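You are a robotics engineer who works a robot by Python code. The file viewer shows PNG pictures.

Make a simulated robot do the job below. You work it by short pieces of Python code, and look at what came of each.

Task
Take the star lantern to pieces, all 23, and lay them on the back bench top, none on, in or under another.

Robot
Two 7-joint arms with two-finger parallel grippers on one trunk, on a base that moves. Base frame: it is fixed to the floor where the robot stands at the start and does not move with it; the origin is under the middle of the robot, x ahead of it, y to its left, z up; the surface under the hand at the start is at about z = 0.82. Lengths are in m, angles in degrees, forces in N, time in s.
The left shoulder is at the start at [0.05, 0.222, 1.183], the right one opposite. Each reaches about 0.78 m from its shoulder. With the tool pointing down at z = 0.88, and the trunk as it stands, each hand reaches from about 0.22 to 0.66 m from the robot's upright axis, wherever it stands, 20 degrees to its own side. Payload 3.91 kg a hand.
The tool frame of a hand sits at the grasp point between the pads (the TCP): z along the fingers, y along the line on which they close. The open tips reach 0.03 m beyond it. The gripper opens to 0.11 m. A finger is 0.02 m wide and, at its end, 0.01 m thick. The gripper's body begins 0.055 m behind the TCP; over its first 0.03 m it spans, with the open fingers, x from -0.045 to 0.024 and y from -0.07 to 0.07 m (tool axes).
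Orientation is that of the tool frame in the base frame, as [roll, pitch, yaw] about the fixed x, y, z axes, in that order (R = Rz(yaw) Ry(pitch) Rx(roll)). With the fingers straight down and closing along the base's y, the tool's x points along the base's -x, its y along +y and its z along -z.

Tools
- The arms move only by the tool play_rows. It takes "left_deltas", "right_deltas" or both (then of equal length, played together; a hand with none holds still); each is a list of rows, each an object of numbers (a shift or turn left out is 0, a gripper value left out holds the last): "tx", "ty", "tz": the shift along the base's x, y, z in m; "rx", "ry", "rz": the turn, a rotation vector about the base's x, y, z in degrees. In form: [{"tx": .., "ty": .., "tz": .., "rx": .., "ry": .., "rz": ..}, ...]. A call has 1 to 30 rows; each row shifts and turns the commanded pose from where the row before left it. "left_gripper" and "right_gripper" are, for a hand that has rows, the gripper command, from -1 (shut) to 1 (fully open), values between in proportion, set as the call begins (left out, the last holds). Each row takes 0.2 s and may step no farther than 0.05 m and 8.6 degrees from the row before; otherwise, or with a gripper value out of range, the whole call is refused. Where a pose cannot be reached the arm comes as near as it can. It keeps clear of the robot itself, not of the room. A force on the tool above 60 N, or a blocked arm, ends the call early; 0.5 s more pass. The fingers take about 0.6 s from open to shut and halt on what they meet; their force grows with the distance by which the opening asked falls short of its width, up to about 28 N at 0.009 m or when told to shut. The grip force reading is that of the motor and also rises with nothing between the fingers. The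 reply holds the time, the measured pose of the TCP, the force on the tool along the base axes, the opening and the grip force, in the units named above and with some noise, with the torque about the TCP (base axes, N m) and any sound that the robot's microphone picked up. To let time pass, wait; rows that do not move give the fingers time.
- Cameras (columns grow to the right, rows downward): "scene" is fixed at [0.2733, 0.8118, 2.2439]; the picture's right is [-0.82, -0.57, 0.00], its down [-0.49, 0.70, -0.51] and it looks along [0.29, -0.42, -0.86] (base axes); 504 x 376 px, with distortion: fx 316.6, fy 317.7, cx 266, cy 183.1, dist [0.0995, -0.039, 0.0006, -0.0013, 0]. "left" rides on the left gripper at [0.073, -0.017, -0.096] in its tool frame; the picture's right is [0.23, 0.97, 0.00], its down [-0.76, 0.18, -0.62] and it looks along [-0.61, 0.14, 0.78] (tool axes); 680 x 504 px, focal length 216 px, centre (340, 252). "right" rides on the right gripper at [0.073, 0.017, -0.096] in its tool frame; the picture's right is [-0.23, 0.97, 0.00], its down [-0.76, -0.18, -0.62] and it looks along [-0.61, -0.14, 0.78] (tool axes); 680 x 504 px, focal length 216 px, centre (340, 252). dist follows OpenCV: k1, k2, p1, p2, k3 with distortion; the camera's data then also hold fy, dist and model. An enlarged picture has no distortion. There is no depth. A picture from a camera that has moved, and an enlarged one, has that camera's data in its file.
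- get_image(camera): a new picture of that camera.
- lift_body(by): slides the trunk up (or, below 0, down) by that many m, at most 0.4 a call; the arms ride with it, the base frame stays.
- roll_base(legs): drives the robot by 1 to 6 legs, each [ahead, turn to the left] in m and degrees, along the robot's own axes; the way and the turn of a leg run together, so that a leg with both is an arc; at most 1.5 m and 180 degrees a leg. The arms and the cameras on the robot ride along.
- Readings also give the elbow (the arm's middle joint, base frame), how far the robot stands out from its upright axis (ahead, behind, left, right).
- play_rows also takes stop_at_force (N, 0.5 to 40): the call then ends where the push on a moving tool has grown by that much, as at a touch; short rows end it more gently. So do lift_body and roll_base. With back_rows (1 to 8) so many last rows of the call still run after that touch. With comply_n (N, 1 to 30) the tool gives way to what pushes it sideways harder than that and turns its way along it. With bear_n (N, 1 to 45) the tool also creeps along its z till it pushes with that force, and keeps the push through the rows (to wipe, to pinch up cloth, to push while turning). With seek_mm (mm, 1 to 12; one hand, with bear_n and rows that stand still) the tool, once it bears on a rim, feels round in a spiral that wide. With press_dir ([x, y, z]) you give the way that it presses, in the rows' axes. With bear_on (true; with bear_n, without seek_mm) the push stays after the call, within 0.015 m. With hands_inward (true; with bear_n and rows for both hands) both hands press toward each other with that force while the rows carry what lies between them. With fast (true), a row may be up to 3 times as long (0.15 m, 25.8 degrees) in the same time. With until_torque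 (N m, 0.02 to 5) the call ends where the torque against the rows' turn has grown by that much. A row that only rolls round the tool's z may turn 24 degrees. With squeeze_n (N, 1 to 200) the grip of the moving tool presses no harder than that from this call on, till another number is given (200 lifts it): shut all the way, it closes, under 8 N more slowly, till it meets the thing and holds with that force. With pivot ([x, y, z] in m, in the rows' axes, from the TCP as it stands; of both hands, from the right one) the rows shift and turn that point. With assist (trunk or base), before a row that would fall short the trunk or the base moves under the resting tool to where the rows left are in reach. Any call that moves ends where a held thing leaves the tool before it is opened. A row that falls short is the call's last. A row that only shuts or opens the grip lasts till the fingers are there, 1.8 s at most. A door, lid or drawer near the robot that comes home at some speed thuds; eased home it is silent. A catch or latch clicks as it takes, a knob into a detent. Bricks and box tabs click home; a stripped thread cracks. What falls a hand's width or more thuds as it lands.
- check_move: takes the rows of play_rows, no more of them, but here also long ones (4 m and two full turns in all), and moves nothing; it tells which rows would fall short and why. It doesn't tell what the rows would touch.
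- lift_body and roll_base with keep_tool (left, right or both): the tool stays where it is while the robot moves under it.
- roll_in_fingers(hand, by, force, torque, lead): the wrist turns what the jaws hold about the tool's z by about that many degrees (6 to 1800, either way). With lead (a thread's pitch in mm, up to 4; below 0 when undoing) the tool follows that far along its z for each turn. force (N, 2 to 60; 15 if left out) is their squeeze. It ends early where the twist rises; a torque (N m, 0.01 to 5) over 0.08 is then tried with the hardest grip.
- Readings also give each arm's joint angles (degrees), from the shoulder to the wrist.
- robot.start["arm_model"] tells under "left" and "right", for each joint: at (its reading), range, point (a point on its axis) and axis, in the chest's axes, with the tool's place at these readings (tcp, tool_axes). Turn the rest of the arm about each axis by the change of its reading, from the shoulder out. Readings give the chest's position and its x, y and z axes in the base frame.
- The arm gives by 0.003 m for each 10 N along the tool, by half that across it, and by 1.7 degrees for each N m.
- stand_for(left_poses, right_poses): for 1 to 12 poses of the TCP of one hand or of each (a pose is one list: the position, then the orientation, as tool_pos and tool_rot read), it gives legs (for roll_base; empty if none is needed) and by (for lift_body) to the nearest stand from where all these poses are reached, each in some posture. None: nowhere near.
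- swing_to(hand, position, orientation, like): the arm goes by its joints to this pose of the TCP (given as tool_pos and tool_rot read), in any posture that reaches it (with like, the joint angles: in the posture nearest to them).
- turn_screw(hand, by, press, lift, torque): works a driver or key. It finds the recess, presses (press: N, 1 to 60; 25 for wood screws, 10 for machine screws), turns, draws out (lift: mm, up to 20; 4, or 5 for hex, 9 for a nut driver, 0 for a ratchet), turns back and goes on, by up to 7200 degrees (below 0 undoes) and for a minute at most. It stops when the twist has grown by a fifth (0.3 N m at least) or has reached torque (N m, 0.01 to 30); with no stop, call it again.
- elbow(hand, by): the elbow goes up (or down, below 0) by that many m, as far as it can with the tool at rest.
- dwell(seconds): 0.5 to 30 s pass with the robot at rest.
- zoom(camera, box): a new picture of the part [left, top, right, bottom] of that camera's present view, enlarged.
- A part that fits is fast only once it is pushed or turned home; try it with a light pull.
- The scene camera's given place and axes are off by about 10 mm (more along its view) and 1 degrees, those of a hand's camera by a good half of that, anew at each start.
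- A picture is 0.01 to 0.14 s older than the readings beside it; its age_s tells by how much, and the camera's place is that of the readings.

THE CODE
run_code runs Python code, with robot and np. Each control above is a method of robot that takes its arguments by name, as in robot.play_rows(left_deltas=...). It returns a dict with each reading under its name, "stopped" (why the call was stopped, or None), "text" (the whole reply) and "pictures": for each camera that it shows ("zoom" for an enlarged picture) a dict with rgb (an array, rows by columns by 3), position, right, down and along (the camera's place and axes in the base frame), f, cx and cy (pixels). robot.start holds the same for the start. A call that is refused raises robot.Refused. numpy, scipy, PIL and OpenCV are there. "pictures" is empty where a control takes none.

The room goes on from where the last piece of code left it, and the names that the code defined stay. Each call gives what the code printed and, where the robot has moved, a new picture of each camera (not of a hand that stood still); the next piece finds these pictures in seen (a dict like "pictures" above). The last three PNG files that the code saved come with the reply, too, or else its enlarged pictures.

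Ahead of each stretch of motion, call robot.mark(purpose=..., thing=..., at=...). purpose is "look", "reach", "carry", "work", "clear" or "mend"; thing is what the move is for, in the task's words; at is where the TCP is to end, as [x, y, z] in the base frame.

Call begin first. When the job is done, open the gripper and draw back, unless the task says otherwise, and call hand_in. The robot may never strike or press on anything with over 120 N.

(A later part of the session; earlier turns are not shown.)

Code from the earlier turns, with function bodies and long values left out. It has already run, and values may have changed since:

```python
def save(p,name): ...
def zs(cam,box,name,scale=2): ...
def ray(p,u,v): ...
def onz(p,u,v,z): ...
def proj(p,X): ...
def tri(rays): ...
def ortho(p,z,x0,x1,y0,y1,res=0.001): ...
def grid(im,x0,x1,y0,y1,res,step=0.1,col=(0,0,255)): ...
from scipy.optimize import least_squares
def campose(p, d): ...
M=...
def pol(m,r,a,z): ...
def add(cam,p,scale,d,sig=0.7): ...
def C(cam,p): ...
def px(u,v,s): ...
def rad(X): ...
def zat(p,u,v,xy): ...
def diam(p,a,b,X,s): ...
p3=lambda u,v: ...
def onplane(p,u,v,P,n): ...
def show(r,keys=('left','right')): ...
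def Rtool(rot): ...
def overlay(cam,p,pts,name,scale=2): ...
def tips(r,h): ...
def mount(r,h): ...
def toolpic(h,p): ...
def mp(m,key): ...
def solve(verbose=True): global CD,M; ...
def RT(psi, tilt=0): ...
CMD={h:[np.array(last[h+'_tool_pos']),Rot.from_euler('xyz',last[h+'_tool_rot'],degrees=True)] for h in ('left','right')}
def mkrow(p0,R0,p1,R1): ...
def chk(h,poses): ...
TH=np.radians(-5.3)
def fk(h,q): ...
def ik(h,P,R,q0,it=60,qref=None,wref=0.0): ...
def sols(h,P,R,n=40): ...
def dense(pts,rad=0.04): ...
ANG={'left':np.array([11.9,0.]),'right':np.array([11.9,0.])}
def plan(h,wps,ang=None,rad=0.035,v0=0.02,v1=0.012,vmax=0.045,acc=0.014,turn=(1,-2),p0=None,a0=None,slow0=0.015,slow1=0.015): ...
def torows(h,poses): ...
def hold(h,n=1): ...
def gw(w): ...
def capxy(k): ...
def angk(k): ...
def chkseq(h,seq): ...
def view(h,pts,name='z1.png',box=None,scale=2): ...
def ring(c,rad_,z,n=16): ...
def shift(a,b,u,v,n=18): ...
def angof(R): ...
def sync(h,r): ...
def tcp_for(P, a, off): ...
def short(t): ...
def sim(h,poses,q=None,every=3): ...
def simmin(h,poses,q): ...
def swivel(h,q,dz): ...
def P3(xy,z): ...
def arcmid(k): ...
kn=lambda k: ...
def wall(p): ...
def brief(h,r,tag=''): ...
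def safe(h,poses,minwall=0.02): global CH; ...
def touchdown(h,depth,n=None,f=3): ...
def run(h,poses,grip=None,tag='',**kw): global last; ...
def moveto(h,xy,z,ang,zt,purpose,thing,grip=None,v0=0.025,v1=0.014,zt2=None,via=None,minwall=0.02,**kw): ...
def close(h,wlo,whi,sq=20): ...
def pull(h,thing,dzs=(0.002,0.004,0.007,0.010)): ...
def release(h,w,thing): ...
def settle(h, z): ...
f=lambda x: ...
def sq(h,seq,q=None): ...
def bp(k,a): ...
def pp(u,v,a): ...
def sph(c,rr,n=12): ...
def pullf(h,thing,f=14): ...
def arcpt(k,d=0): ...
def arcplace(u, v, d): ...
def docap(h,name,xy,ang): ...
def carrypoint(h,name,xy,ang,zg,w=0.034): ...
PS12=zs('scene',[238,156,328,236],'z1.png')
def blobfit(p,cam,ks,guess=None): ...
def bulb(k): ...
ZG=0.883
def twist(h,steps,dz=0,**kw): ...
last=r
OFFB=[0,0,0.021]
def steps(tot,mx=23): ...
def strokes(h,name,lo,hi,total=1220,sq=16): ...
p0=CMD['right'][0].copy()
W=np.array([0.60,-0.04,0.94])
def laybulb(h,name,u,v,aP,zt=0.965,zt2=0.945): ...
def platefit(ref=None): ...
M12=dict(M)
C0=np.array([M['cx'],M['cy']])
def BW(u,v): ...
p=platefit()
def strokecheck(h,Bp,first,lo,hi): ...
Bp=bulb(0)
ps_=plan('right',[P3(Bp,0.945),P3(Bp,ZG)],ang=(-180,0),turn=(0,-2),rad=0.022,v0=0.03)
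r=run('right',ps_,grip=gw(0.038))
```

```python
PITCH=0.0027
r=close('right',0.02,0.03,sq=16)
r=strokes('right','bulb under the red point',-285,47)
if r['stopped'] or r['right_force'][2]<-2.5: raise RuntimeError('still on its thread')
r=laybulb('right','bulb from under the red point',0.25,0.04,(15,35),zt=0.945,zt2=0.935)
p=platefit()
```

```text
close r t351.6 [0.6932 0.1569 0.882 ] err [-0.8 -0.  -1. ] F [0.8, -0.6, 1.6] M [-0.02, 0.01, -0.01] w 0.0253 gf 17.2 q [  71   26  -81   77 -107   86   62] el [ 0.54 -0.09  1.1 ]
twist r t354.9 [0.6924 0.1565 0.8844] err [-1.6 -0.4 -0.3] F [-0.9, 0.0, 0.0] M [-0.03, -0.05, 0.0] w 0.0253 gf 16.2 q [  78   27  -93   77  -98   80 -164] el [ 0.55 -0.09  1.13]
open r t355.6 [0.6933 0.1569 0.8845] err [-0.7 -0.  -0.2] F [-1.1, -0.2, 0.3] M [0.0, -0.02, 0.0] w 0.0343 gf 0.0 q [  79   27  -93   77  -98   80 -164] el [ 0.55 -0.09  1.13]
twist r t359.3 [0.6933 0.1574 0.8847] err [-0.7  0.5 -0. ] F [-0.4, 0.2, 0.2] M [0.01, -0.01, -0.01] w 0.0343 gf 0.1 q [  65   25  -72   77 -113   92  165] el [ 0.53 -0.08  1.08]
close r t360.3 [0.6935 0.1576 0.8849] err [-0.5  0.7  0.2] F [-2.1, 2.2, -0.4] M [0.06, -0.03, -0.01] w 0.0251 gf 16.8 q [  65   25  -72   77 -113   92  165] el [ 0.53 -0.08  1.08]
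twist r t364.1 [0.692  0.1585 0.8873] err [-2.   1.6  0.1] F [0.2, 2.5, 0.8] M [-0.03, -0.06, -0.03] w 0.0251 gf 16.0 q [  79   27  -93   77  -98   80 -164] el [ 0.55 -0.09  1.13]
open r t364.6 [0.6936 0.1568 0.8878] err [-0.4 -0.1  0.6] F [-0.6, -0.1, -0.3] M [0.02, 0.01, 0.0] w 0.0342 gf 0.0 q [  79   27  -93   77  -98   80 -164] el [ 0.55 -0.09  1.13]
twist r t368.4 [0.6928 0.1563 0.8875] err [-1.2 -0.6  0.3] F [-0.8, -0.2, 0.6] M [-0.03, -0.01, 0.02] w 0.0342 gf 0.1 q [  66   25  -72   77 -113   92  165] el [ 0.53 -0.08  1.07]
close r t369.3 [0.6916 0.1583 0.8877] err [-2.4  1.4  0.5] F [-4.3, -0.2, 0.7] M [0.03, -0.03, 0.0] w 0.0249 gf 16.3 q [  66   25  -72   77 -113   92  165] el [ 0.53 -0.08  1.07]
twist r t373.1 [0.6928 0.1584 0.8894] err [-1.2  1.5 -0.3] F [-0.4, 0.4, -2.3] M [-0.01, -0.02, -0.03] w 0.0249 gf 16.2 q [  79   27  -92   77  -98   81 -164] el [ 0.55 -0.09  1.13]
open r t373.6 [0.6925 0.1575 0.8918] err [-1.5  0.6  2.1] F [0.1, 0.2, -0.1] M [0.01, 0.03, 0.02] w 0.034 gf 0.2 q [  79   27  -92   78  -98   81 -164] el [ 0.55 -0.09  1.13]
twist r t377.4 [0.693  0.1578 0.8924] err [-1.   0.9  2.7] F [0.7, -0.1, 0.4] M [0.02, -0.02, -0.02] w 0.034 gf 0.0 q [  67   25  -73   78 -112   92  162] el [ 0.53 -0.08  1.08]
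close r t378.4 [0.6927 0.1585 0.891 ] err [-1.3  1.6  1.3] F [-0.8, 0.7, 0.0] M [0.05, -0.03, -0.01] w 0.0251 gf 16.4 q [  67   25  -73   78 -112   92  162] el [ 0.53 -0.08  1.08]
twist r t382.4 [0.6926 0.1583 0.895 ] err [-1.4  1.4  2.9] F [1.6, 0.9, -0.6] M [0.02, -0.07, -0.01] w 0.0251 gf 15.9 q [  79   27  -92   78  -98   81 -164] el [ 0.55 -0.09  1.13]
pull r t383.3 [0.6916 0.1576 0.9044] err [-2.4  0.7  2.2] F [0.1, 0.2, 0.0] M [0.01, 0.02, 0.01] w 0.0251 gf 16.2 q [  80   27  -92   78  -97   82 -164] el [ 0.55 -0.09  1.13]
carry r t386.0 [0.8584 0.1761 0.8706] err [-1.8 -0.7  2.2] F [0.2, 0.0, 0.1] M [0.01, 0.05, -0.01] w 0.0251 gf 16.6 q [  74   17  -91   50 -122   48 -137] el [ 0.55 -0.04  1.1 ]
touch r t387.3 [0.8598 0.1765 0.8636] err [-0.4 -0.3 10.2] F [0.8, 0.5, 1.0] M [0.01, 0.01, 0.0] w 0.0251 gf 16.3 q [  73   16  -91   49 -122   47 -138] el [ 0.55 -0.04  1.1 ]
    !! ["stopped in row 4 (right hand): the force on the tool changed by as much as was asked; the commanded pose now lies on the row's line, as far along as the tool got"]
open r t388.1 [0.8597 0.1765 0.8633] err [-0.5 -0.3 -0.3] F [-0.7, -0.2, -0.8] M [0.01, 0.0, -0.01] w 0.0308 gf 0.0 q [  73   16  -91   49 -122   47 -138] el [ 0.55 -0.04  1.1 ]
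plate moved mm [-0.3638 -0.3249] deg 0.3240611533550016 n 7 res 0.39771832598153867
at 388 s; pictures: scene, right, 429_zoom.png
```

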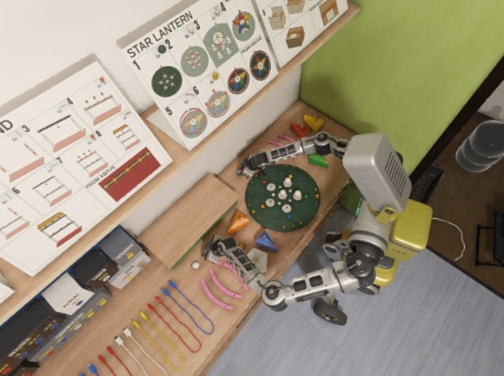

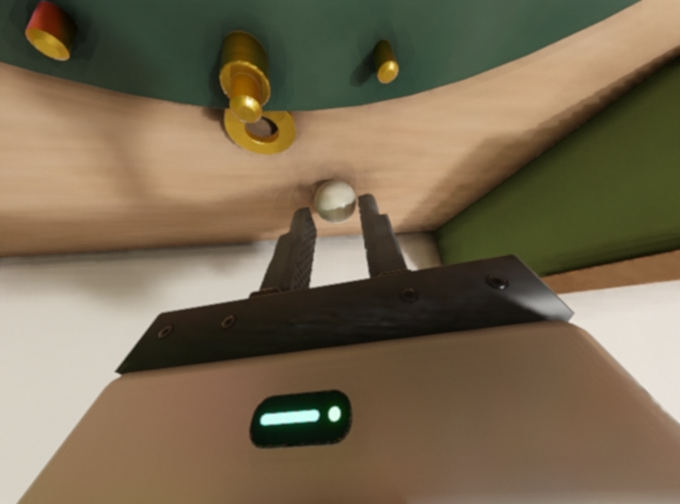

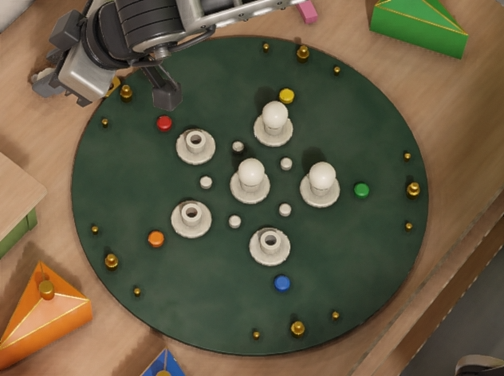

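```python
Bp=bulb(4);strokecheck('right',Bp,-175,-278,54)
r=moveto('right',Bp[:2],ZG,(-175,0),0.93,'reach','bulb under the yellow point',zt2=0.945,rad=0.025,grip=gw(0.038))
r=close('right',0.02,0.03,sq=16)
r=strokes('right','bulb under the yellow point',-278,54)
if r['stopped'] or r['right_force'][2]<-2.5: raise RuntimeError('still on its thread')
r=laybulb('right','bulb from under the yellow point',0.262,-0.04,(8,35),zt=0.945,zt2=0.935)
p=platefit()
strokecheck('right',bulb(3),-160,-265,68)
```

```text
start [  55.   40.  -63.  100. -116.   96.   59.] 0.186 0.0
54 [  71.   43.  -85.  100. -105.   84. -165.] 0.179 1.05 0.0
-278 [  45.   35.  -50.  100. -124.  104.  157.] 0.179 1.014 0.0
54 [  71.   43.  -86.  100. -105.   84. -165.] 0.179 1.014 0.0
reach r t394.5 [0.6352 0.0912 0.882 ] err [-0.9  0.4 -1. ] F [-0.3, -0.1, -0.1] M [0.01, -0.03, 0.0] w 0.0374 gf 0.1 q [  58   41  -68  100 -114   94   60] el [ 0.5  -0.16  1.06]
close r t395.8 [0.6353 0.0911 0.8818] err [-0.8  0.3 -1.2] F [0.0, 0.0, 0.2] M [-0.03, 0.02, 0.0] w 0.025 gf 16.6 q [  58   41  -68  100 -114   94   60] el [ 0.5  -0.16  1.06]
twist r t398.9 [0.6336 0.0914 0.8833] err [-2.5  0.6 -1.4] F [-0.5, 1.0, -4.7] M [0.01, -0.01, -0.01] w 0.025 gf 16.1 q [  72   43  -87  100 -104   83 -165] el [ 0.51 -0.17  1.11]
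open r t399.8 [0.6339 0.0915 0.8833] err [-2.2  0.7 -1.4] F [-0.5, 0.7, -1.0] M [0.0, 0.0, 0.0] w 0.0345 gf 0.0 q [  72   43  -87   99 -104   83 -165] el [ 0.51 -0.17  1.11]
twist r t403.7 [0.6373 0.0912 0.8848] err [1.2 0.4 0.1] F [-0.8, -0.2, 0.5] M [0.0, 0.0, 0.0] w 0.0345 gf 0.1 q [  48   36  -53  100 -122  102  159] el [ 0.48 -0.15  1.02]
close r t404.6 [0.6359 0.0917 0.8853] err [-0.2  0.9  0.6] F [-1.6, 0.9, -0.1] M [-0.01, 0.03, -0.02] w 0.0251 gf 16.0 q [  48   36  -53  100 -122  102  158] el [ 0.48 -0.15  1.02]
twist r t408.4 [0.6341 0.0923 0.8865] err [-2.   1.5 -0.7] F [0.1, 2.6, -0.2] M [0.02, -0.04, -0.03] w 0.0251 gf 16.3 q [  72   43  -86  100 -104   84 -165] el [ 0.51 -0.17  1.11]
open r t408.9 [0.6347 0.0903 0.8875] err [-1.4 -0.5  0.3] F [0.1, 0.3, -1.3] M [0.01, 0.0, 0.0] w 0.0341 gf 0.0 q [  72   43  -86  100 -104   84 -166] el [ 0.51 -0.17  1.11]
twist r t412.9 [0.6349 0.0904 0.8873] err [-1.2 -0.4  0.1] F [-0.1, 0.3, 0.1] M [0.02, 0.0, 0.0] w 0.0341 gf 0.1 q [  48   36  -54  100 -121  102  159] el [ 0.48 -0.15  1.03]
close r t413.9 [0.6345 0.0908 0.8868] err [-1.6  0.  -0.4] F [-4.0, -0.3, 0.9] M [0.02, -0.04, -0.04] w 0.025 gf 16.5 q [  48   36  -54  100 -121  102  159] el [ 0.48 -0.15  1.03]
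twist r t417.7 [0.6347 0.0926 0.89  ] err [-1.4  1.8  0.3] F [0.2, -0.1, -3.2] M [-0.04, 0.0, -0.03] w 0.025 gf 16.3 q [  72   43  -86  100 -104   84 -165] el [ 0.51 -0.17  1.11]
open r t418.2 [0.6343 0.0922 0.892 ] err [-1.8  1.4  2.3] F [-0.5, -0.4, 0.4] M [0.0, 0.0, 0.04] w 0.0339 gf 0.1 q [  72   43  -86  100 -104   84 -165] el [ 0.51 -0.17  1.11]
twist r t422.1 [0.6347 0.0905 0.89  ] err [-1.4 -0.3  0.3] F [-0.4, -0.5, -0.3] M [0.01, -0.01, 0.03] w 0.0339 gf 0.1 q [  50   37  -55  100 -120  102  155] el [ 0.49 -0.15  1.03]
close r t423.6 [0.635  0.0903 0.8897] err [-1.1 -0.5  0. ] F [0.3, 1.0, -1.4] M [0.04, -0.05, -0.03] w 0.0252 gf 16.4 q [  50   37  -55  100 -120  102  155] el [ 0.49 -0.15  1.03]
twist r t427.5 [0.6349 0.0909 0.8948] err [-1.2  0.1  2.7] F [-0.4, -0.1, -0.6] M [-0.03, 0.02, 0.0] w 0.0252 gf 16.4 q [  73   43  -86  100 -104   85 -165] el [ 0.51 -0.17  1.12]
pull r t429.2 [0.6355 0.0907 0.9038] err [-0.6 -0.1  1.7] F [-0.1, 0.2, -0.5] M [0.01, -0.01, 0.01] w 0.0252 gf 16.6 q [  73   44  -85  101 -103   86 -165] el [ 0.52 -0.17  1.12]
carry r t432.3 [0.8651 0.097  0.8697] err [ 0.6 -0.5  1.3] F [0.7, -0.4, -0.2] M [0.01, 0.01, 0.0] w 0.0249 gf 16.5 q [  69   27  -81   58 -129   52 -136] el [ 0.53 -0.09  1.09]
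touch r t433.7 [0.8634 0.0973 0.8632] err [-1.1 -0.2  9.8] F [-0.3, 0.2, 1.2] M [0.04, -0.02, 0.02] w 0.0249 gf 16.4 q [  68   27  -81   57 -130   51 -136] el [ 0.53 -0.09  1.08]
    !! ["stopped in row 5 (right hand): the force on the tool changed by as much as was asked; the commanded pose now lies on the row's line, as far along as the tool got"]
open r t434.2 [0.864  0.0974 0.8635] err [-0.5 -0.1  0.3] F [0.0, 0.1, -0.3] M [-0.01, -0.01, 0.02] w 0.0314 gf 0.1 q [  68   27  -81   57 -130   50 -136] el [ 0.53 -0.09  1.08]
plate moved mm [-1.2815 -0.9746] deg 0.09771549408325785 n 9 res 0.26601970659156926
start [  42.   34.  -56.  115. -124.  107.   55.] 0.201 0.0
68 [  67.   41.  -85.  115. -110.   88. -163.] 0.186 1.002 0.0
-265 [  33.   27.  -44.  115. -134.  115.  153.] 0.186 0.964 0.0
68 [  70.   41.  -89.  115. -109.   85. -162.] 0.186 0.964 0.0
at 435 s; pictures: scene, right, 452_zoom.png
```

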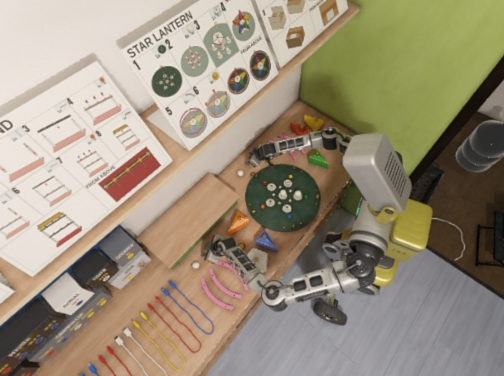

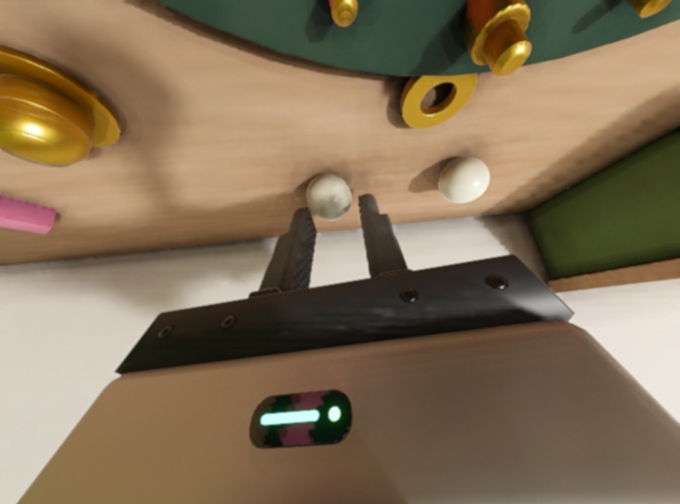

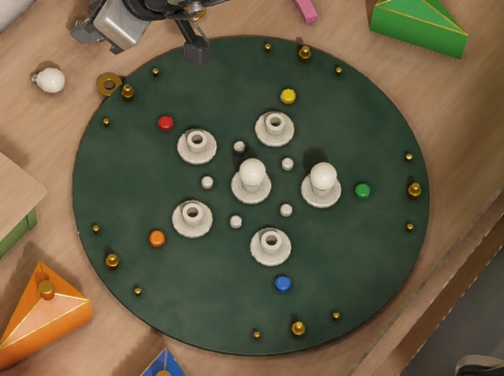

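```python
Bp=bulb(3)
t=chkseq('right',[(P3(CMD['right'][0],.93),ANG['right']),(P3(Bp,.945),(-160,0)),(P3(Bp,ZG),(-160,0)),(P3(Bp,ZG),(-260,0)),(P3(Bp,ZG),(-100,0)),(P3(Bp,ZG),(72,0))]);print(t)
assert t.startswith('every')
r=moveto('right',Bp[:2],ZG,(-158,0),0.93,'reach','bulb under the green point',zt2=0.95,rad=0.025,grip=gw(0.038))
r=close('right',0.02,0.03,sq=16)
r=strokes('right','bulb under the green point',-260,72)
if r['stopped'] or r['right_force'][2]<-2.5: raise RuntimeError('still on its thread')
r=laybulb('right','bulb from under the green point',0.278,-0.115,(0,35),zt=0.965,zt2=0.945)
p=platefit()
```

```text
every row is in reach
reach r t440.6 [0.5526 0.1233 0.8811] err [-2.  -0.5 -1.9] F [-1.1, 0.4, 0.0] M [0.01, -0.01, -0.01] w 0.0383 gf 0.0 q [  65   41  -83  115 -111   89   63] el [ 0.51 -0.16  1.08]
close r t441.7 [0.5528 0.1228 0.881 ] err [-1.8 -1.  -2. ] F [-0.3, -0.2, -0.6] M [0.01, 0.0, -0.04] w 0.0252 gf 16.7 q [  65   41  -83  115 -111   89   63] el [ 0.51 -0.16  1.08]
twist r t445.1 [0.5539 0.1232 0.8831] err [-0.7 -0.6 -1.6] F [-1.2, -0.7, -2.8] M [-0.01, -0.01, -0.03] w 0.0252 gf 16.9 q [  82   40 -102  115 -103   77 -164] el [ 0.53 -0.15  1.14]
open r t445.6 [0.5545 0.1236 0.8858] err [-0.1 -0.2  1.1] F [0.2, -0.2, -0.1] M [0.0, 0.0, 0.01] w 0.0345 gf 0.1 q [  82   41 -102  115 -103   77 -164] el [ 0.53 -0.15  1.15]
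twist r t449.4 [0.5541 0.1237 0.8835] err [-0.5 -0.1 -1.2] F [0.5, 0.7, -0.4] M [-0.03, 0.01, 0.0] w 0.0345 gf 0.0 q [  55   40  -71  116 -116   97  161] el [ 0.49 -0.16  1.05]
close r t450.3 [0.5536 0.1237 0.8834] err [-1.  -0.1 -1.3] F [0.1, -0.4, -1.1] M [0.02, 0.01, 0.01] w 0.0252 gf 16.8 q [  55   40  -71  115 -116   97  162] el [ 0.49 -0.16  1.05]
twist r t454.1 [0.5533 0.1249 0.8875] err [-1.3  1.1  0.3] F [0.6, 0.6, -3.2] M [0.0, -0.02, 0.0] w 0.0252 gf 16.1 q [  82   40 -102  115 -103   78 -164] el [ 0.53 -0.16  1.14]
open r t454.6 [0.5543 0.1246 0.8883] err [-0.3  0.8  1.1] F [-0.4, -0.3, -0.8] M [0.02, -0.01, 0.0] w 0.034 gf 0.0 q [  82   40 -101  115 -103   78 -164] el [ 0.52 -0.15  1.14]
twist r t458.4 [0.5529 0.1241 0.8871] err [-1.7  0.3 -0.1] F [-0.3, -0.5, -0.1] M [0.0, 0.0, 0.04] w 0.034 gf 0.1 q [  56   40  -71  116 -115   97  162] el [ 0.5  -0.16  1.05]
close r t459.3 [0.5528 0.1242 0.8872] err [-1.8  0.4 -0. ] F [0.6, 0.9, -0.4] M [0.0, 0.01, 0.03] w 0.0253 gf 16.5 q [  56   39  -71  116 -115   97  162] el [ 0.49 -0.16  1.05]
twist r t463.2 [0.5525 0.1229 0.8892] err [-2.1 -0.9 -0.5] F [-0.4, 0.0, -1.6] M [0.02, -0.05, -0.04] w 0.0253 gf 16.2 q [  82   41 -101  115 -103   78 -164] el [ 0.52 -0.16  1.15]
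open r t463.7 [0.5533 0.1245 0.8904] err [-1.3  0.7  0.7] F [0.2, -0.3, 0.3] M [-0.01, 0.0, 0.0] w 0.0341 gf 0.0 q [  82   41 -101  115 -103   78 -164] el [ 0.52 -0.16  1.15]
twist r t467.5 [0.5534 0.1247 0.8907] err [-1.2  0.9  1. ] F [-0.1, 0.7, -0.2] M [0.0, 0.0, 0.02] w 0.0341 gf 0.0 q [  58   40  -73  116 -114   96  156] el [ 0.5  -0.16  1.06]
close r t468.5 [0.5528 0.1243 0.8907] err [-1.8  0.5  1. ] F [-0.2, 0.5, -0.2] M [-0.02, 0.01, 0.01] w 0.0249 gf 16.4 q [  58   40  -73  116 -114   96  156] el [ 0.5  -0.16  1.06]
twist r t472.3 [0.5544 0.1238 0.8933] err [-0.2 -0.   1.1] F [0.6, 0.6, -0.2] M [0.01, 0.02, 0.01] w 0.0249 gf 17.0 q [  82   41 -101  116 -103   78 -164] el [ 0.53 -0.16  1.15]
pull r t473.3 [0.5529 0.1237 0.9045] err [-1.7 -0.1  2.3] F [-0.4, 0.3, -0.1] M [-0.04, -0.02, 0.02] w 0.0249 gf 16.3 q [  83   42 -100  117 -102   79 -163] el [ 0.53 -0.16  1.15]
carry r t476.9 [0.8734 0.023  0.869 ] err [0.  0.  0.6] F [0.2, 0.1, 0.1] M [0.04, 0.0, 0.02] w 0.0249 gf 16.5 q [  75   34  -94   59 -123   48 -128] el [ 0.53 -0.13  1.11]
touch r t478.2 [0.8742 0.0238 0.8635] err [ 0.8  0.8 10.1] F [-0.6, -1.1, 0.2] M [0.02, 0.0, -0.01] w 0.0249 gf 15.5 q [  74   34  -94   58 -123   47 -128] el [ 0.53 -0.13  1.1 ]
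    !! ["stopped in row 4 (right hand): the force on the tool changed by as much as was asked; the commanded pose now lies on the row's line, as far along as the tool got"]
open r t479.2 [0.8726 0.0227 0.8621] err [-0.8 -0.3 -1.4] F [-0.5, 0.1, 0.2] M [0.01, 0.01, -0.03] w 0.0314 gf 0.2 q [  74   34  -94   58 -123   47 -128] el [ 0.53 -0.12  1.11]
plate moved mm [-2.1254 -1.7336] deg 0.40852916092083524 n 8 res 0.17153791106083727
at 479 s; pictures: scene, right, 476_zoom.png
```

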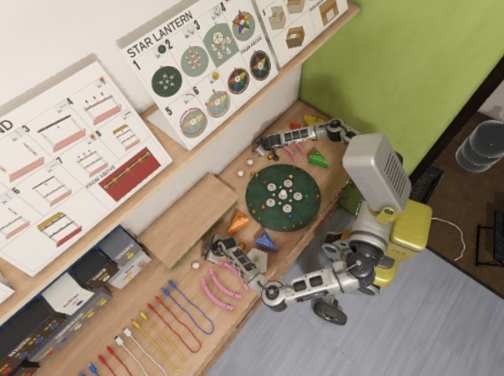

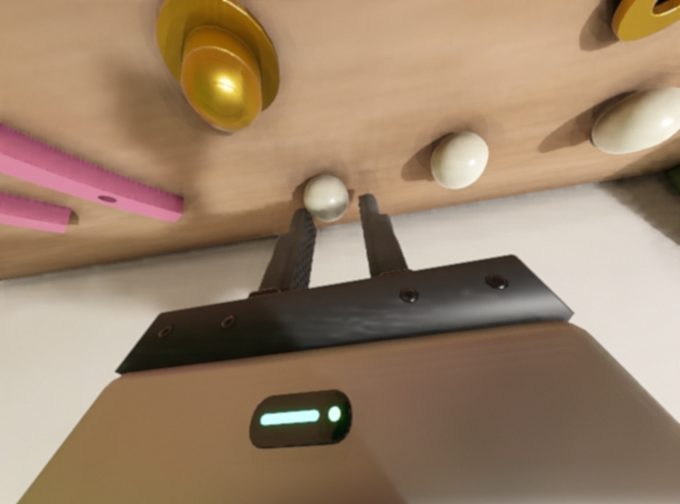

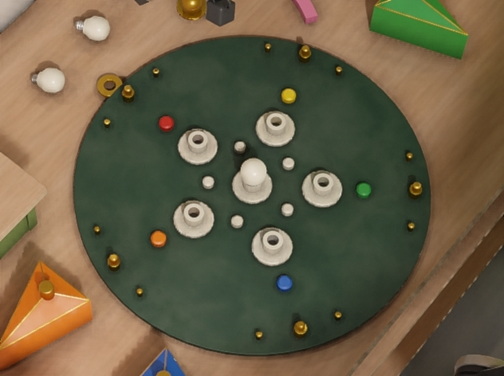

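```python
p0=CMD['right'][0].copy();W=np.array([0.70,-0.10,1.05])
ps_=plan('right',[p0+[-0.012,0,0.08],W],ang=(-10,10),v0=0.025,v1=0.03,rad=0.04,turn=(1,-1))
safe('right',ps_)
robot.mark(purpose='clear',thing='bulb from under the green point',at=[float(x) for x in W])
r=run('right',ps_,grip=gw(0.07))
Bp=bulb(5)
t=chkseq('left',[(P3(CMD['left'][0],.96),ANG['left']),(P3(Bp,.95),(-125,0)),(P3(Bp,ZG),(-125,0)),(P3(Bp,ZG),(-228,0)),(P3(Bp,ZG),(-60,0)),(P3(Bp,ZG),(104,0))]);print(t)
assert t.startswith('every')
r=moveto('left',Bp[:2],ZG,(-122,0),0.96,'reach','bulb under the star centre',zt2=0.95,rad=0.025,grip=gw(0.038))
r=close('left',0.02,0.03,sq=16)
r=strokes('left','bulb under the star centre',-228,104)
if r['stopped'] or r['left_force'][2]<-2.5: raise RuntimeError('still on its thread')
PS14=zs('scene',[180,200,290,300],'z1.png')
```

```text
r t481.6 [ 0.7002 -0.0999  1.0498] err [ 0.2  0.1 -0.2] F [0.4, -0.3, -1.0] M [-0.01, 0.0, 0.0] w 0.0694 gf 0.1 q [  94   68  -84   98  -95   93 -130] el [ 0.44 -0.27  1.19]
every row is in reach
reach l t487.0 [0.6186 0.1627 0.8811] err [ 1.5  1.3 -1.9] F [0.1, -0.5, -0.1] M [0.01, 0.0, -0.01] w 0.0381 gf 0.0 q [ 80  -9 -98  62  84 -80 -61] el [0.46 0.4  1.13]
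close l t488.3 [0.617  0.1618 0.8804] err [-0.1  0.4 -2.6] F [-3.5, 2.9, 0.4] M [-0.04, -0.01, 0.01] w 0.0252 gf 16.6 q [ 80  -9 -98  62  84 -80 -61] el [0.46 0.4  1.13]
twist l t491.6 [0.6188 0.1609 0.8844] err [ 1.7 -0.5 -0.3] F [-1.0, -0.1, -3.9] M [-0.01, -0.04, -0.05] w 0.0252 gf 16.7 q [ 74  -9 -89  62  74 -86 164] el [0.46 0.4  1.1 ]
open l t492.3 [0.6178 0.1604 0.8864] err [ 0.7 -1.   1.7] F [-0.4, 0.5, -0.3] M [0.02, 0.02, -0.01] w 0.0341 gf 0.0 q [ 74  -9 -89  62  75 -87 164] el [0.46 0.4  1.1 ]
twist l t496.0 [0.618  0.1618 0.8855] err [0.9 0.4 0.8] F [-0.1, 0.8, -0.5] M [0.02, 0.04, 0.03] w 0.0341 gf 0.1 q [  80  -10  -99   61   85  -80 -167] el [0.46 0.39 1.13]
close l t496.9 [0.6183 0.162  0.8854] err [1.2 0.6 0.7] F [-0.4, -0.4, 0.2] M [-0.01, 0.0, 0.02] w 0.0253 gf 16.3 q [  80  -10  -99   61   85  -80 -168] el [0.46 0.39 1.13]
twist l t500.7 [0.6183 0.1606 0.8868] err [ 1.2 -0.8 -0.4] F [-1.6, -0.8, -3.5] M [0.04, 0.01, -0.02] w 0.0253 gf 16.3 q [ 74  -9 -88  62  74 -86 164] el [0.46 0.4  1.1 ]
open l t501.2 [0.6185 0.1604 0.8885] err [ 1.4 -1.   1.3] F [0.4, -0.1, -0.5] M [0.01, 0.0, 0.01] w 0.034 gf 0.1 q [ 74  -9 -88  62  74 -87 164] el [0.46 0.4  1.1 ]
twist l t505.2 [0.6181 0.1604 0.8885] err [ 1.  -1.   1.3] F [0.1, 0.9, 0.6] M [-0.03, -0.04, 0.0] w 0.034 gf 0.1 q [  82  -10  -99   62   86  -80 -167] el [0.47 0.4  1.13]
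close l t506.2 [0.618  0.1604 0.8885] err [ 0.9 -1.   1.3] F [0.2, -0.3, -0.4] M [0.01, -0.01, 0.01] w 0.0253 gf 16.3 q [  82  -10  -99   62   86  -80 -167] el [0.47 0.4  1.13]
twist l t510.0 [0.6184 0.1602 0.8909] err [ 1.3 -1.2  1.2] F [0.2, -1.6, -2.5] M [-0.03, -0.02, -0.05] w 0.0253 gf 16.7 q [ 75  -9 -89  62  75 -87 164] el [0.46 0.4  1.1 ]
open l t510.7 [0.6175 0.161  0.8915] err [ 0.4 -0.4  1.8] F [0.0, 0.2, 0.8] M [-0.01, 0.01, -0.01] w 0.0341 gf 0.1 q [ 75  -9 -89  62  75 -87 164] el [0.46 0.4  1.11]
twist l t514.6 [0.6171 0.1599 0.89  ] err [-0.  -1.5  0.3] F [-0.6, -0.1, -0.6] M [0.02, 0.01, -0.03] w 0.0341 gf 0.0 q [  82  -10  -99   62   87  -80 -165] el [0.46 0.4  1.14]
close l t515.6 [0.6178 0.1606 0.8917] err [ 0.7 -0.8  2. ] F [0.5, 0.3, 0.5] M [0.11, -0.13, -0.05] w 0.0252 gf 16.3 q [  82  -10  -99   62   87  -80 -165] el [0.46 0.39 1.13]
twist l t519.3 [0.6191 0.1605 0.8949] err [ 2.  -0.9  2.8] F [0.7, -0.1, -0.5] M [-0.02, -0.01, 0.02] w 0.0252 gf 16.6 q [ 76  -9 -89  62  76 -87 164] el [0.46 0.4  1.1 ]
pull l t520.2 [0.6184 0.1616 0.9046] err [1.3 0.2 2.4] F [-0.3, -0.4, -0.2] M [0.02, -0.04, -0.02] w 0.0252 gf 16.6 q [ 77  -9 -89  63  77 -87 165] el [0.46 0.4  1.12]
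at 520 s; pictures: scene, right, left, z1.png
```

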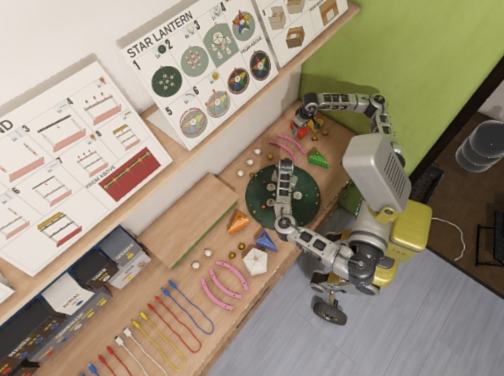

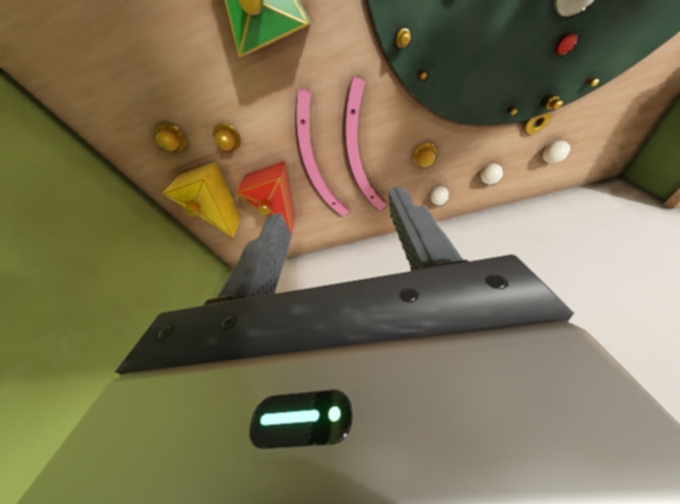

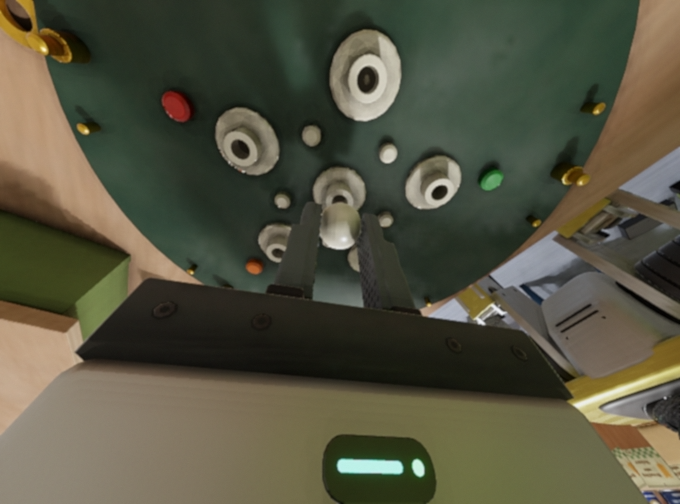

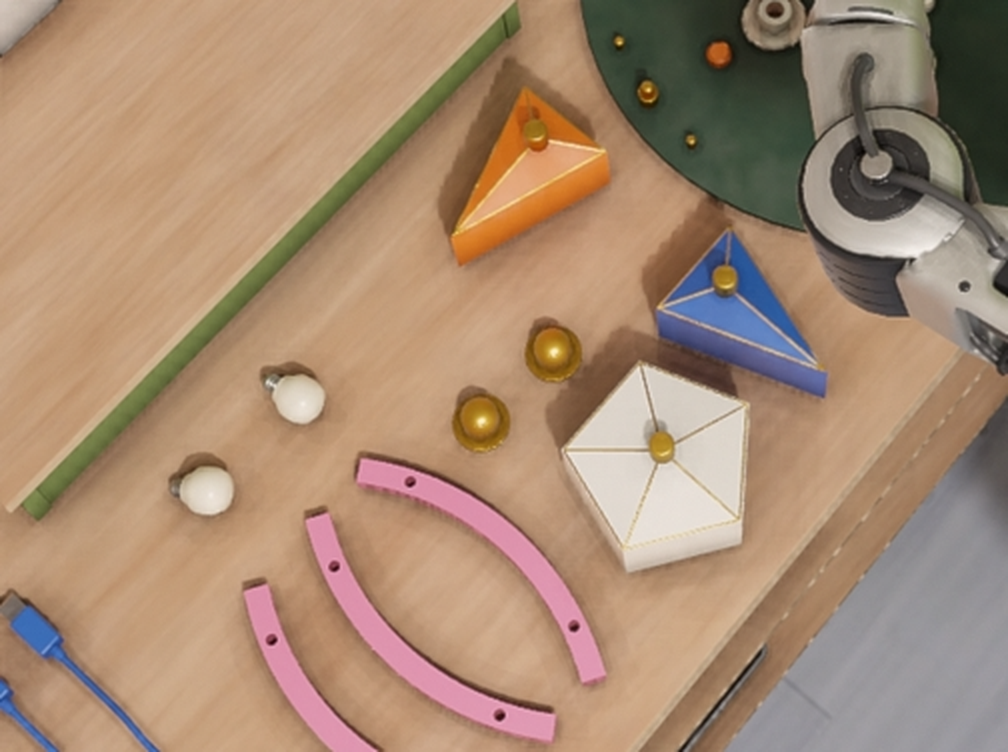

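```python
r=laybulb('left','bulb from under the star centre',0.086,0.378,(12,32),zt=0.97,zt2=0.955)
p0=CMD['left'][0].copy();W=np.array([0.56,0.55,1.06])
ps_=plan('left',[p0+[-0.012,-0.003,0.09],W],ang=(10,5),v0=0.025,v1=0.03,rad=0.04,turn=(1,-1))
safe('left',ps_)
robot.mark(purpose='clear',thing='bulb from under the star centre',at=[float(x) for x in W])
r=run('left',ps_,grip=gw(0.06))
PF1=zs('scene',[165,185,295,320],'z1.png')
PF2=zs('scene',[225,100,355,240],'z2.png')
```

```text
carry l t524.4 [0.7296 0.53   0.871 ] err [0.7 0.7 1.3] F [-0.5, 0.4, -0.4] M [0.01, -0.02, 0.03] w 0.0252 gf 16.9 q [  78   36 -100   73   59  -48   53] el [0.38 0.61 1.13]
touch l t525.7 [0.7298 0.5287 0.8642] err [ 0.9 -0.6  9.5] F [0.0, 0.1, 1.1] M [-0.02, 0.03, 0.0] w 0.0252 gf 16.4 q [  78   36 -100   72   59  -47   53] el [0.38 0.61 1.12]
    !! ["stopped in row 4 (left hand): the force on the tool changed by as much as was asked; the commanded pose now lies on the row's line, as far along as the tool got"]
open l t526.6 [0.7298 0.5287 0.8641] err [ 0.9 -0.6 -0.1] F [-0.1, 0.7, -0.8] M [0.01, 0.0, 0.0] w 0.0306 gf 0.1 q [  78   36 -100   72   58  -47   53] el [0.38 0.61 1.12]
 l t528.8 [0.5604 0.5487 1.0604] err [ 0.4 -1.3  0.4] F [0.2, 0.5, -0.5] M [0.04, 0.02, -0.01] w 0.0594 gf 0.0 q [100  58 -91 101  93 -92  41] el [0.29 0.68 1.21]
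at 529 s; pictures: scene, left, z1.png, z2.png
```

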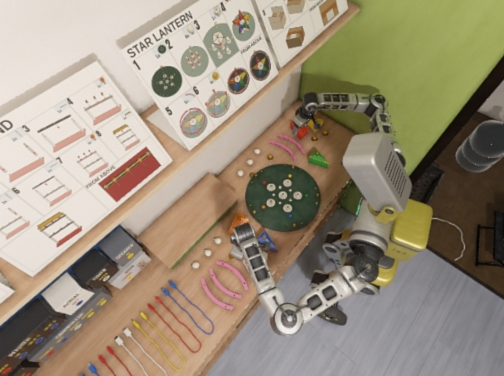

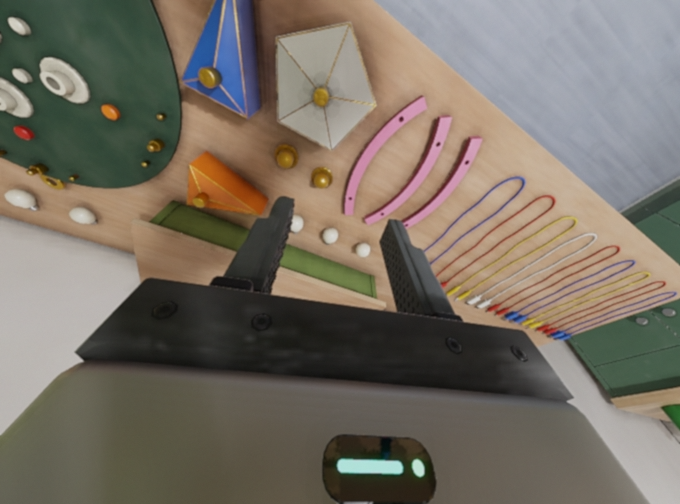

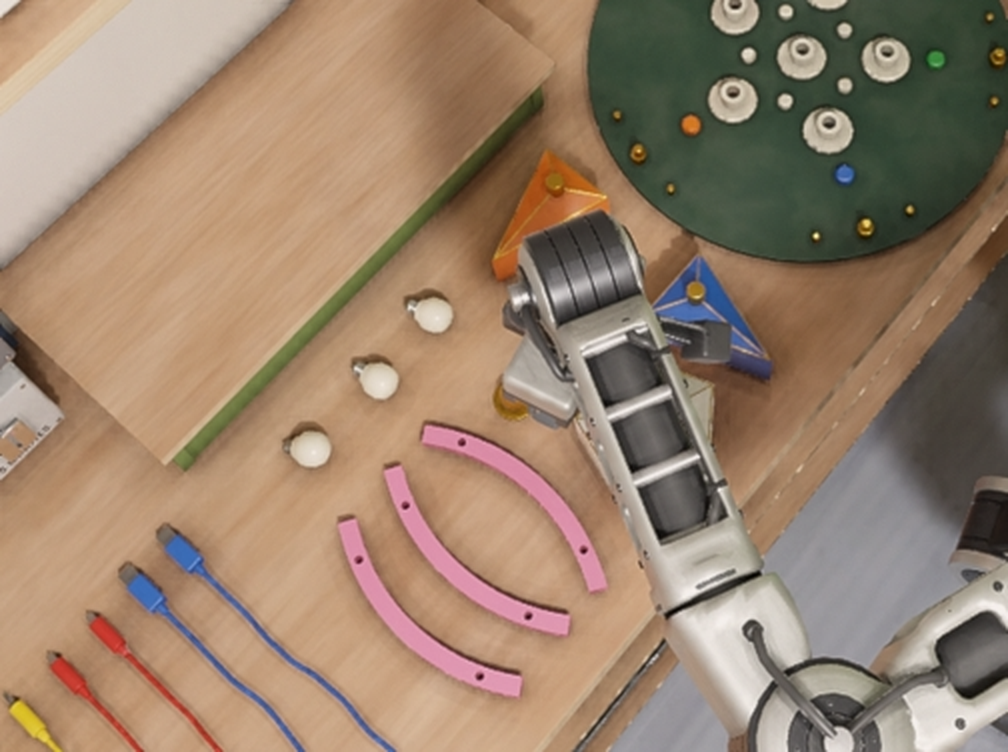

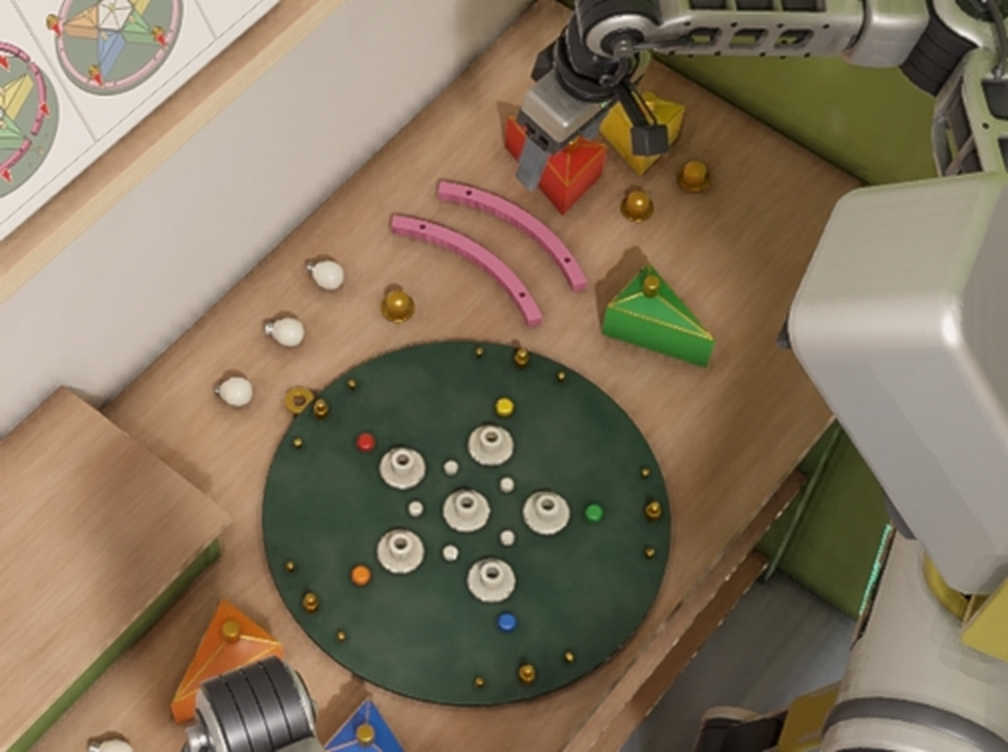

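```python
r=robot.dwell(seconds=2);last=r
a=robot.zoom(camera='scene',box=[165,185,295,320])['pictures']['zoom'];b=robot.zoom(camera='scene',box=[225,100,355,240])['pictures']['zoom']
for uv in [(308,449),(378,380),(432,314)]: print(shift(PF1,a,uv[0]//2,uv[1]//2,n=14))
for uv in [(234,391),(287,331),(327,274)]: print(shift(PF2,b,uv[0]//2,uv[1]//2,n=12))
zs('left',[150,0,500,260],'z1.png')
zs('right',[140,0,600,260],'z2.png')
zs('left',[480,150,680,450],'z3.png',scale=1)
print(r['left_force'],r['right_force'],r['left_grip_width'],r['right_grip_width'])
```

```text
[ 0. -0.  1.]
[0. 0. 1.]
[ 0.01 -0.    1.  ]
[-0. -0.  1.]
[-0.    0.01  1.  ]
[ 0.01 -0.01  1.  ]
[-0.4, 0.1, 0.0] [0.9, 0.0, 0.8] 0.0594 0.0694
at 531 s; pictures: scene, z1.png, z2.png, z3.png
```

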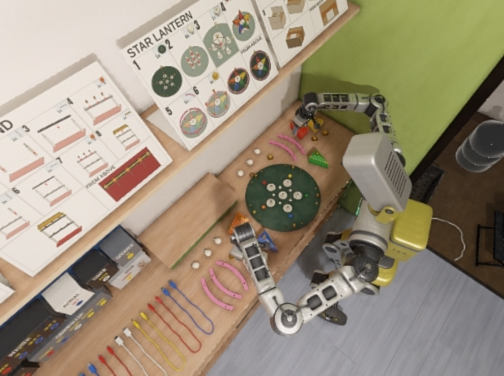

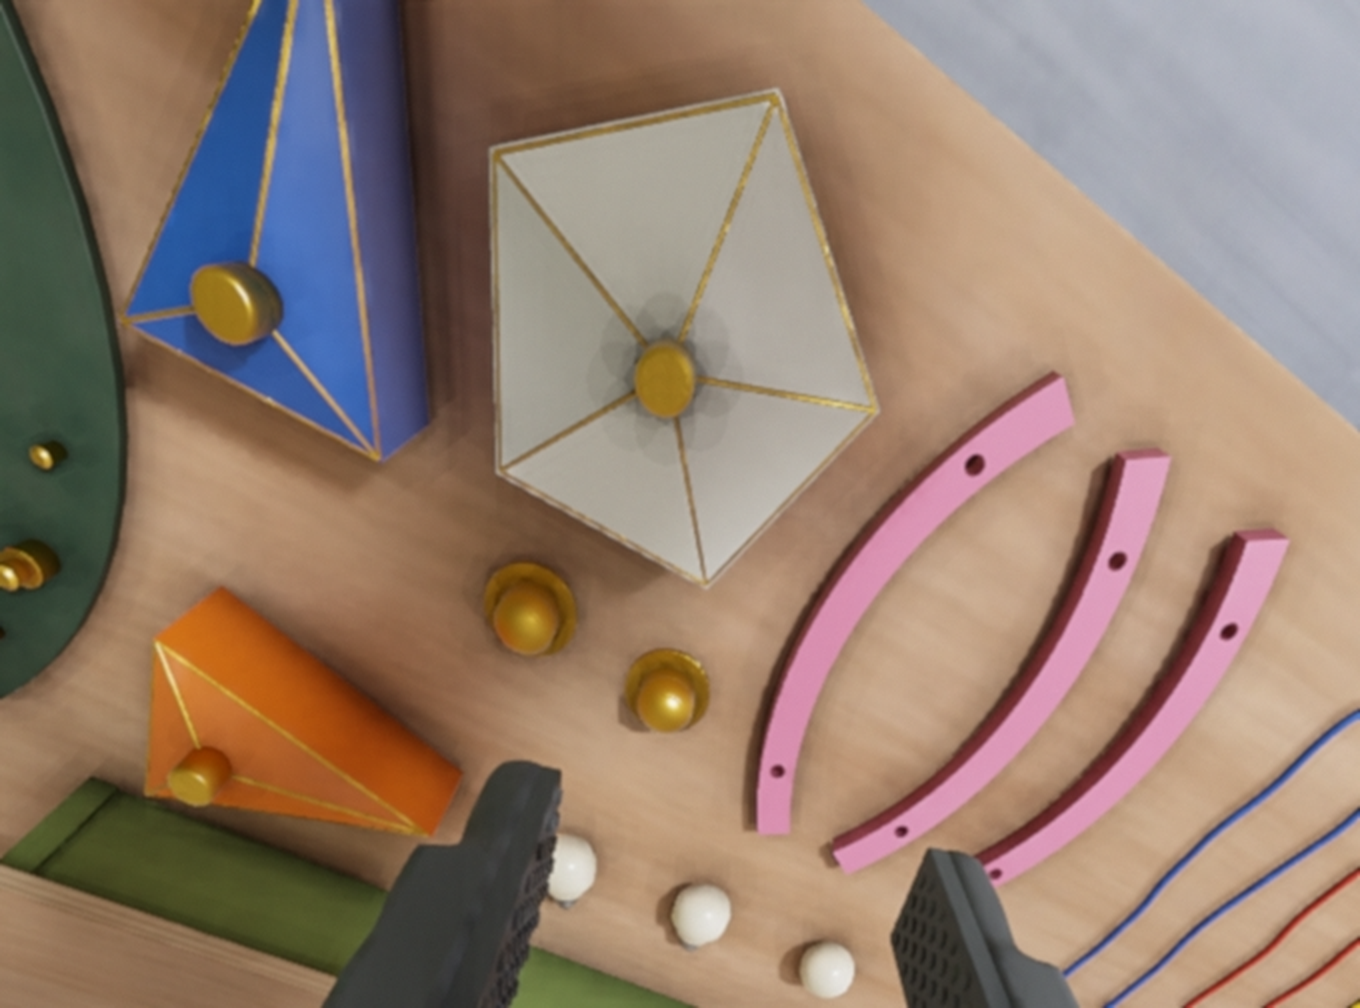

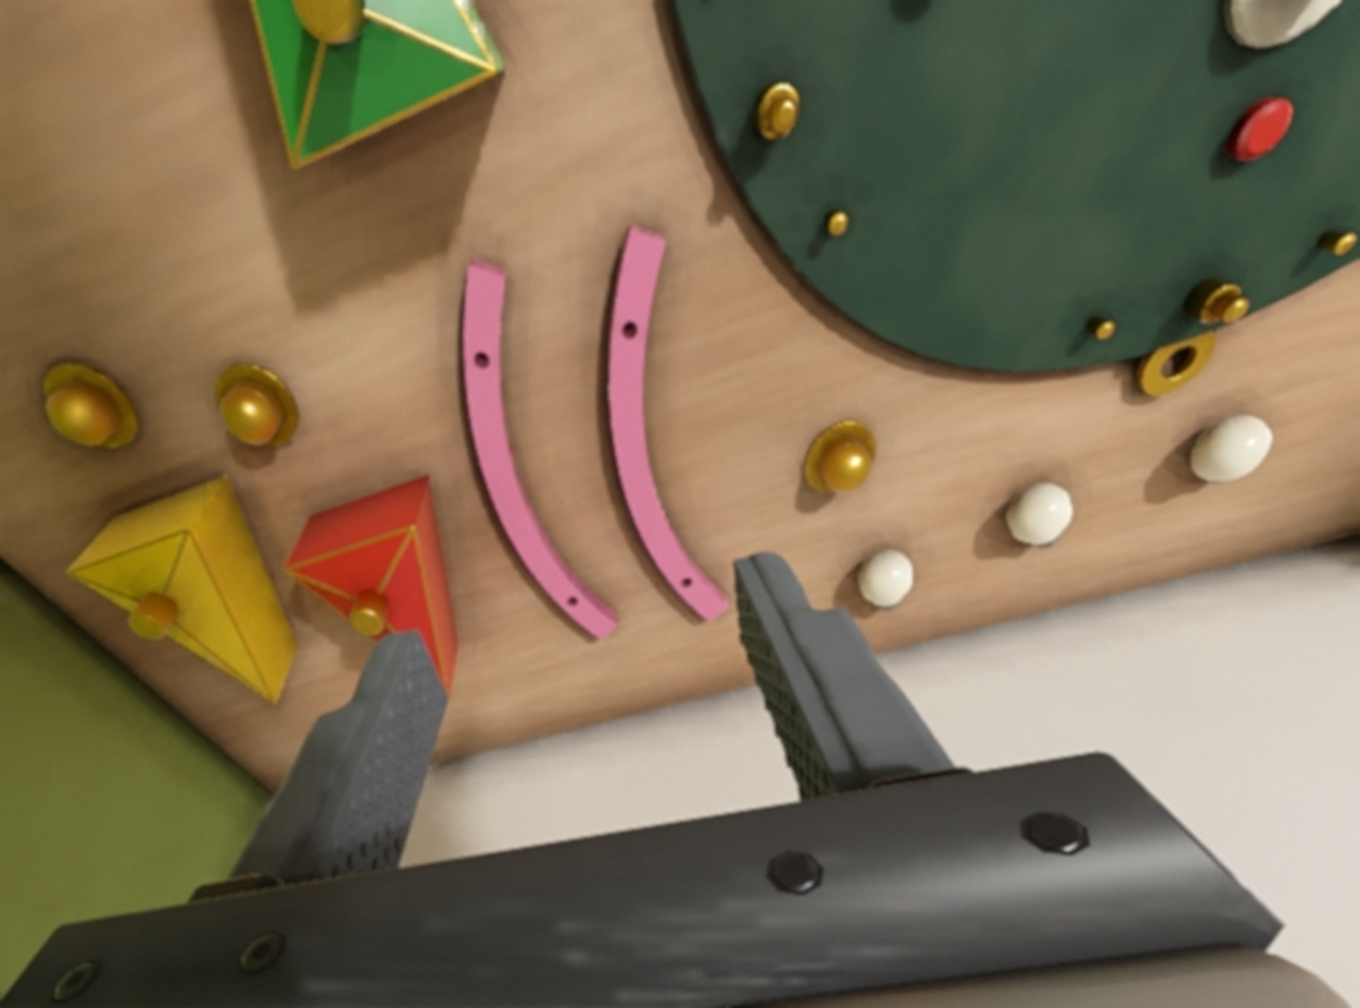

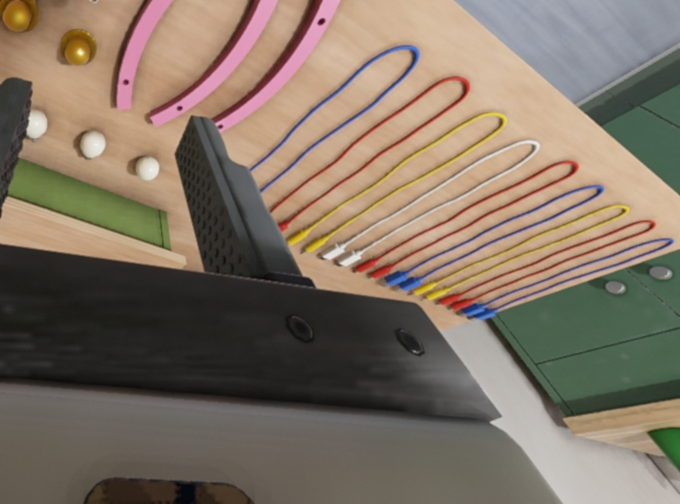

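Request:
hand_in()

```text
Handed in.
```

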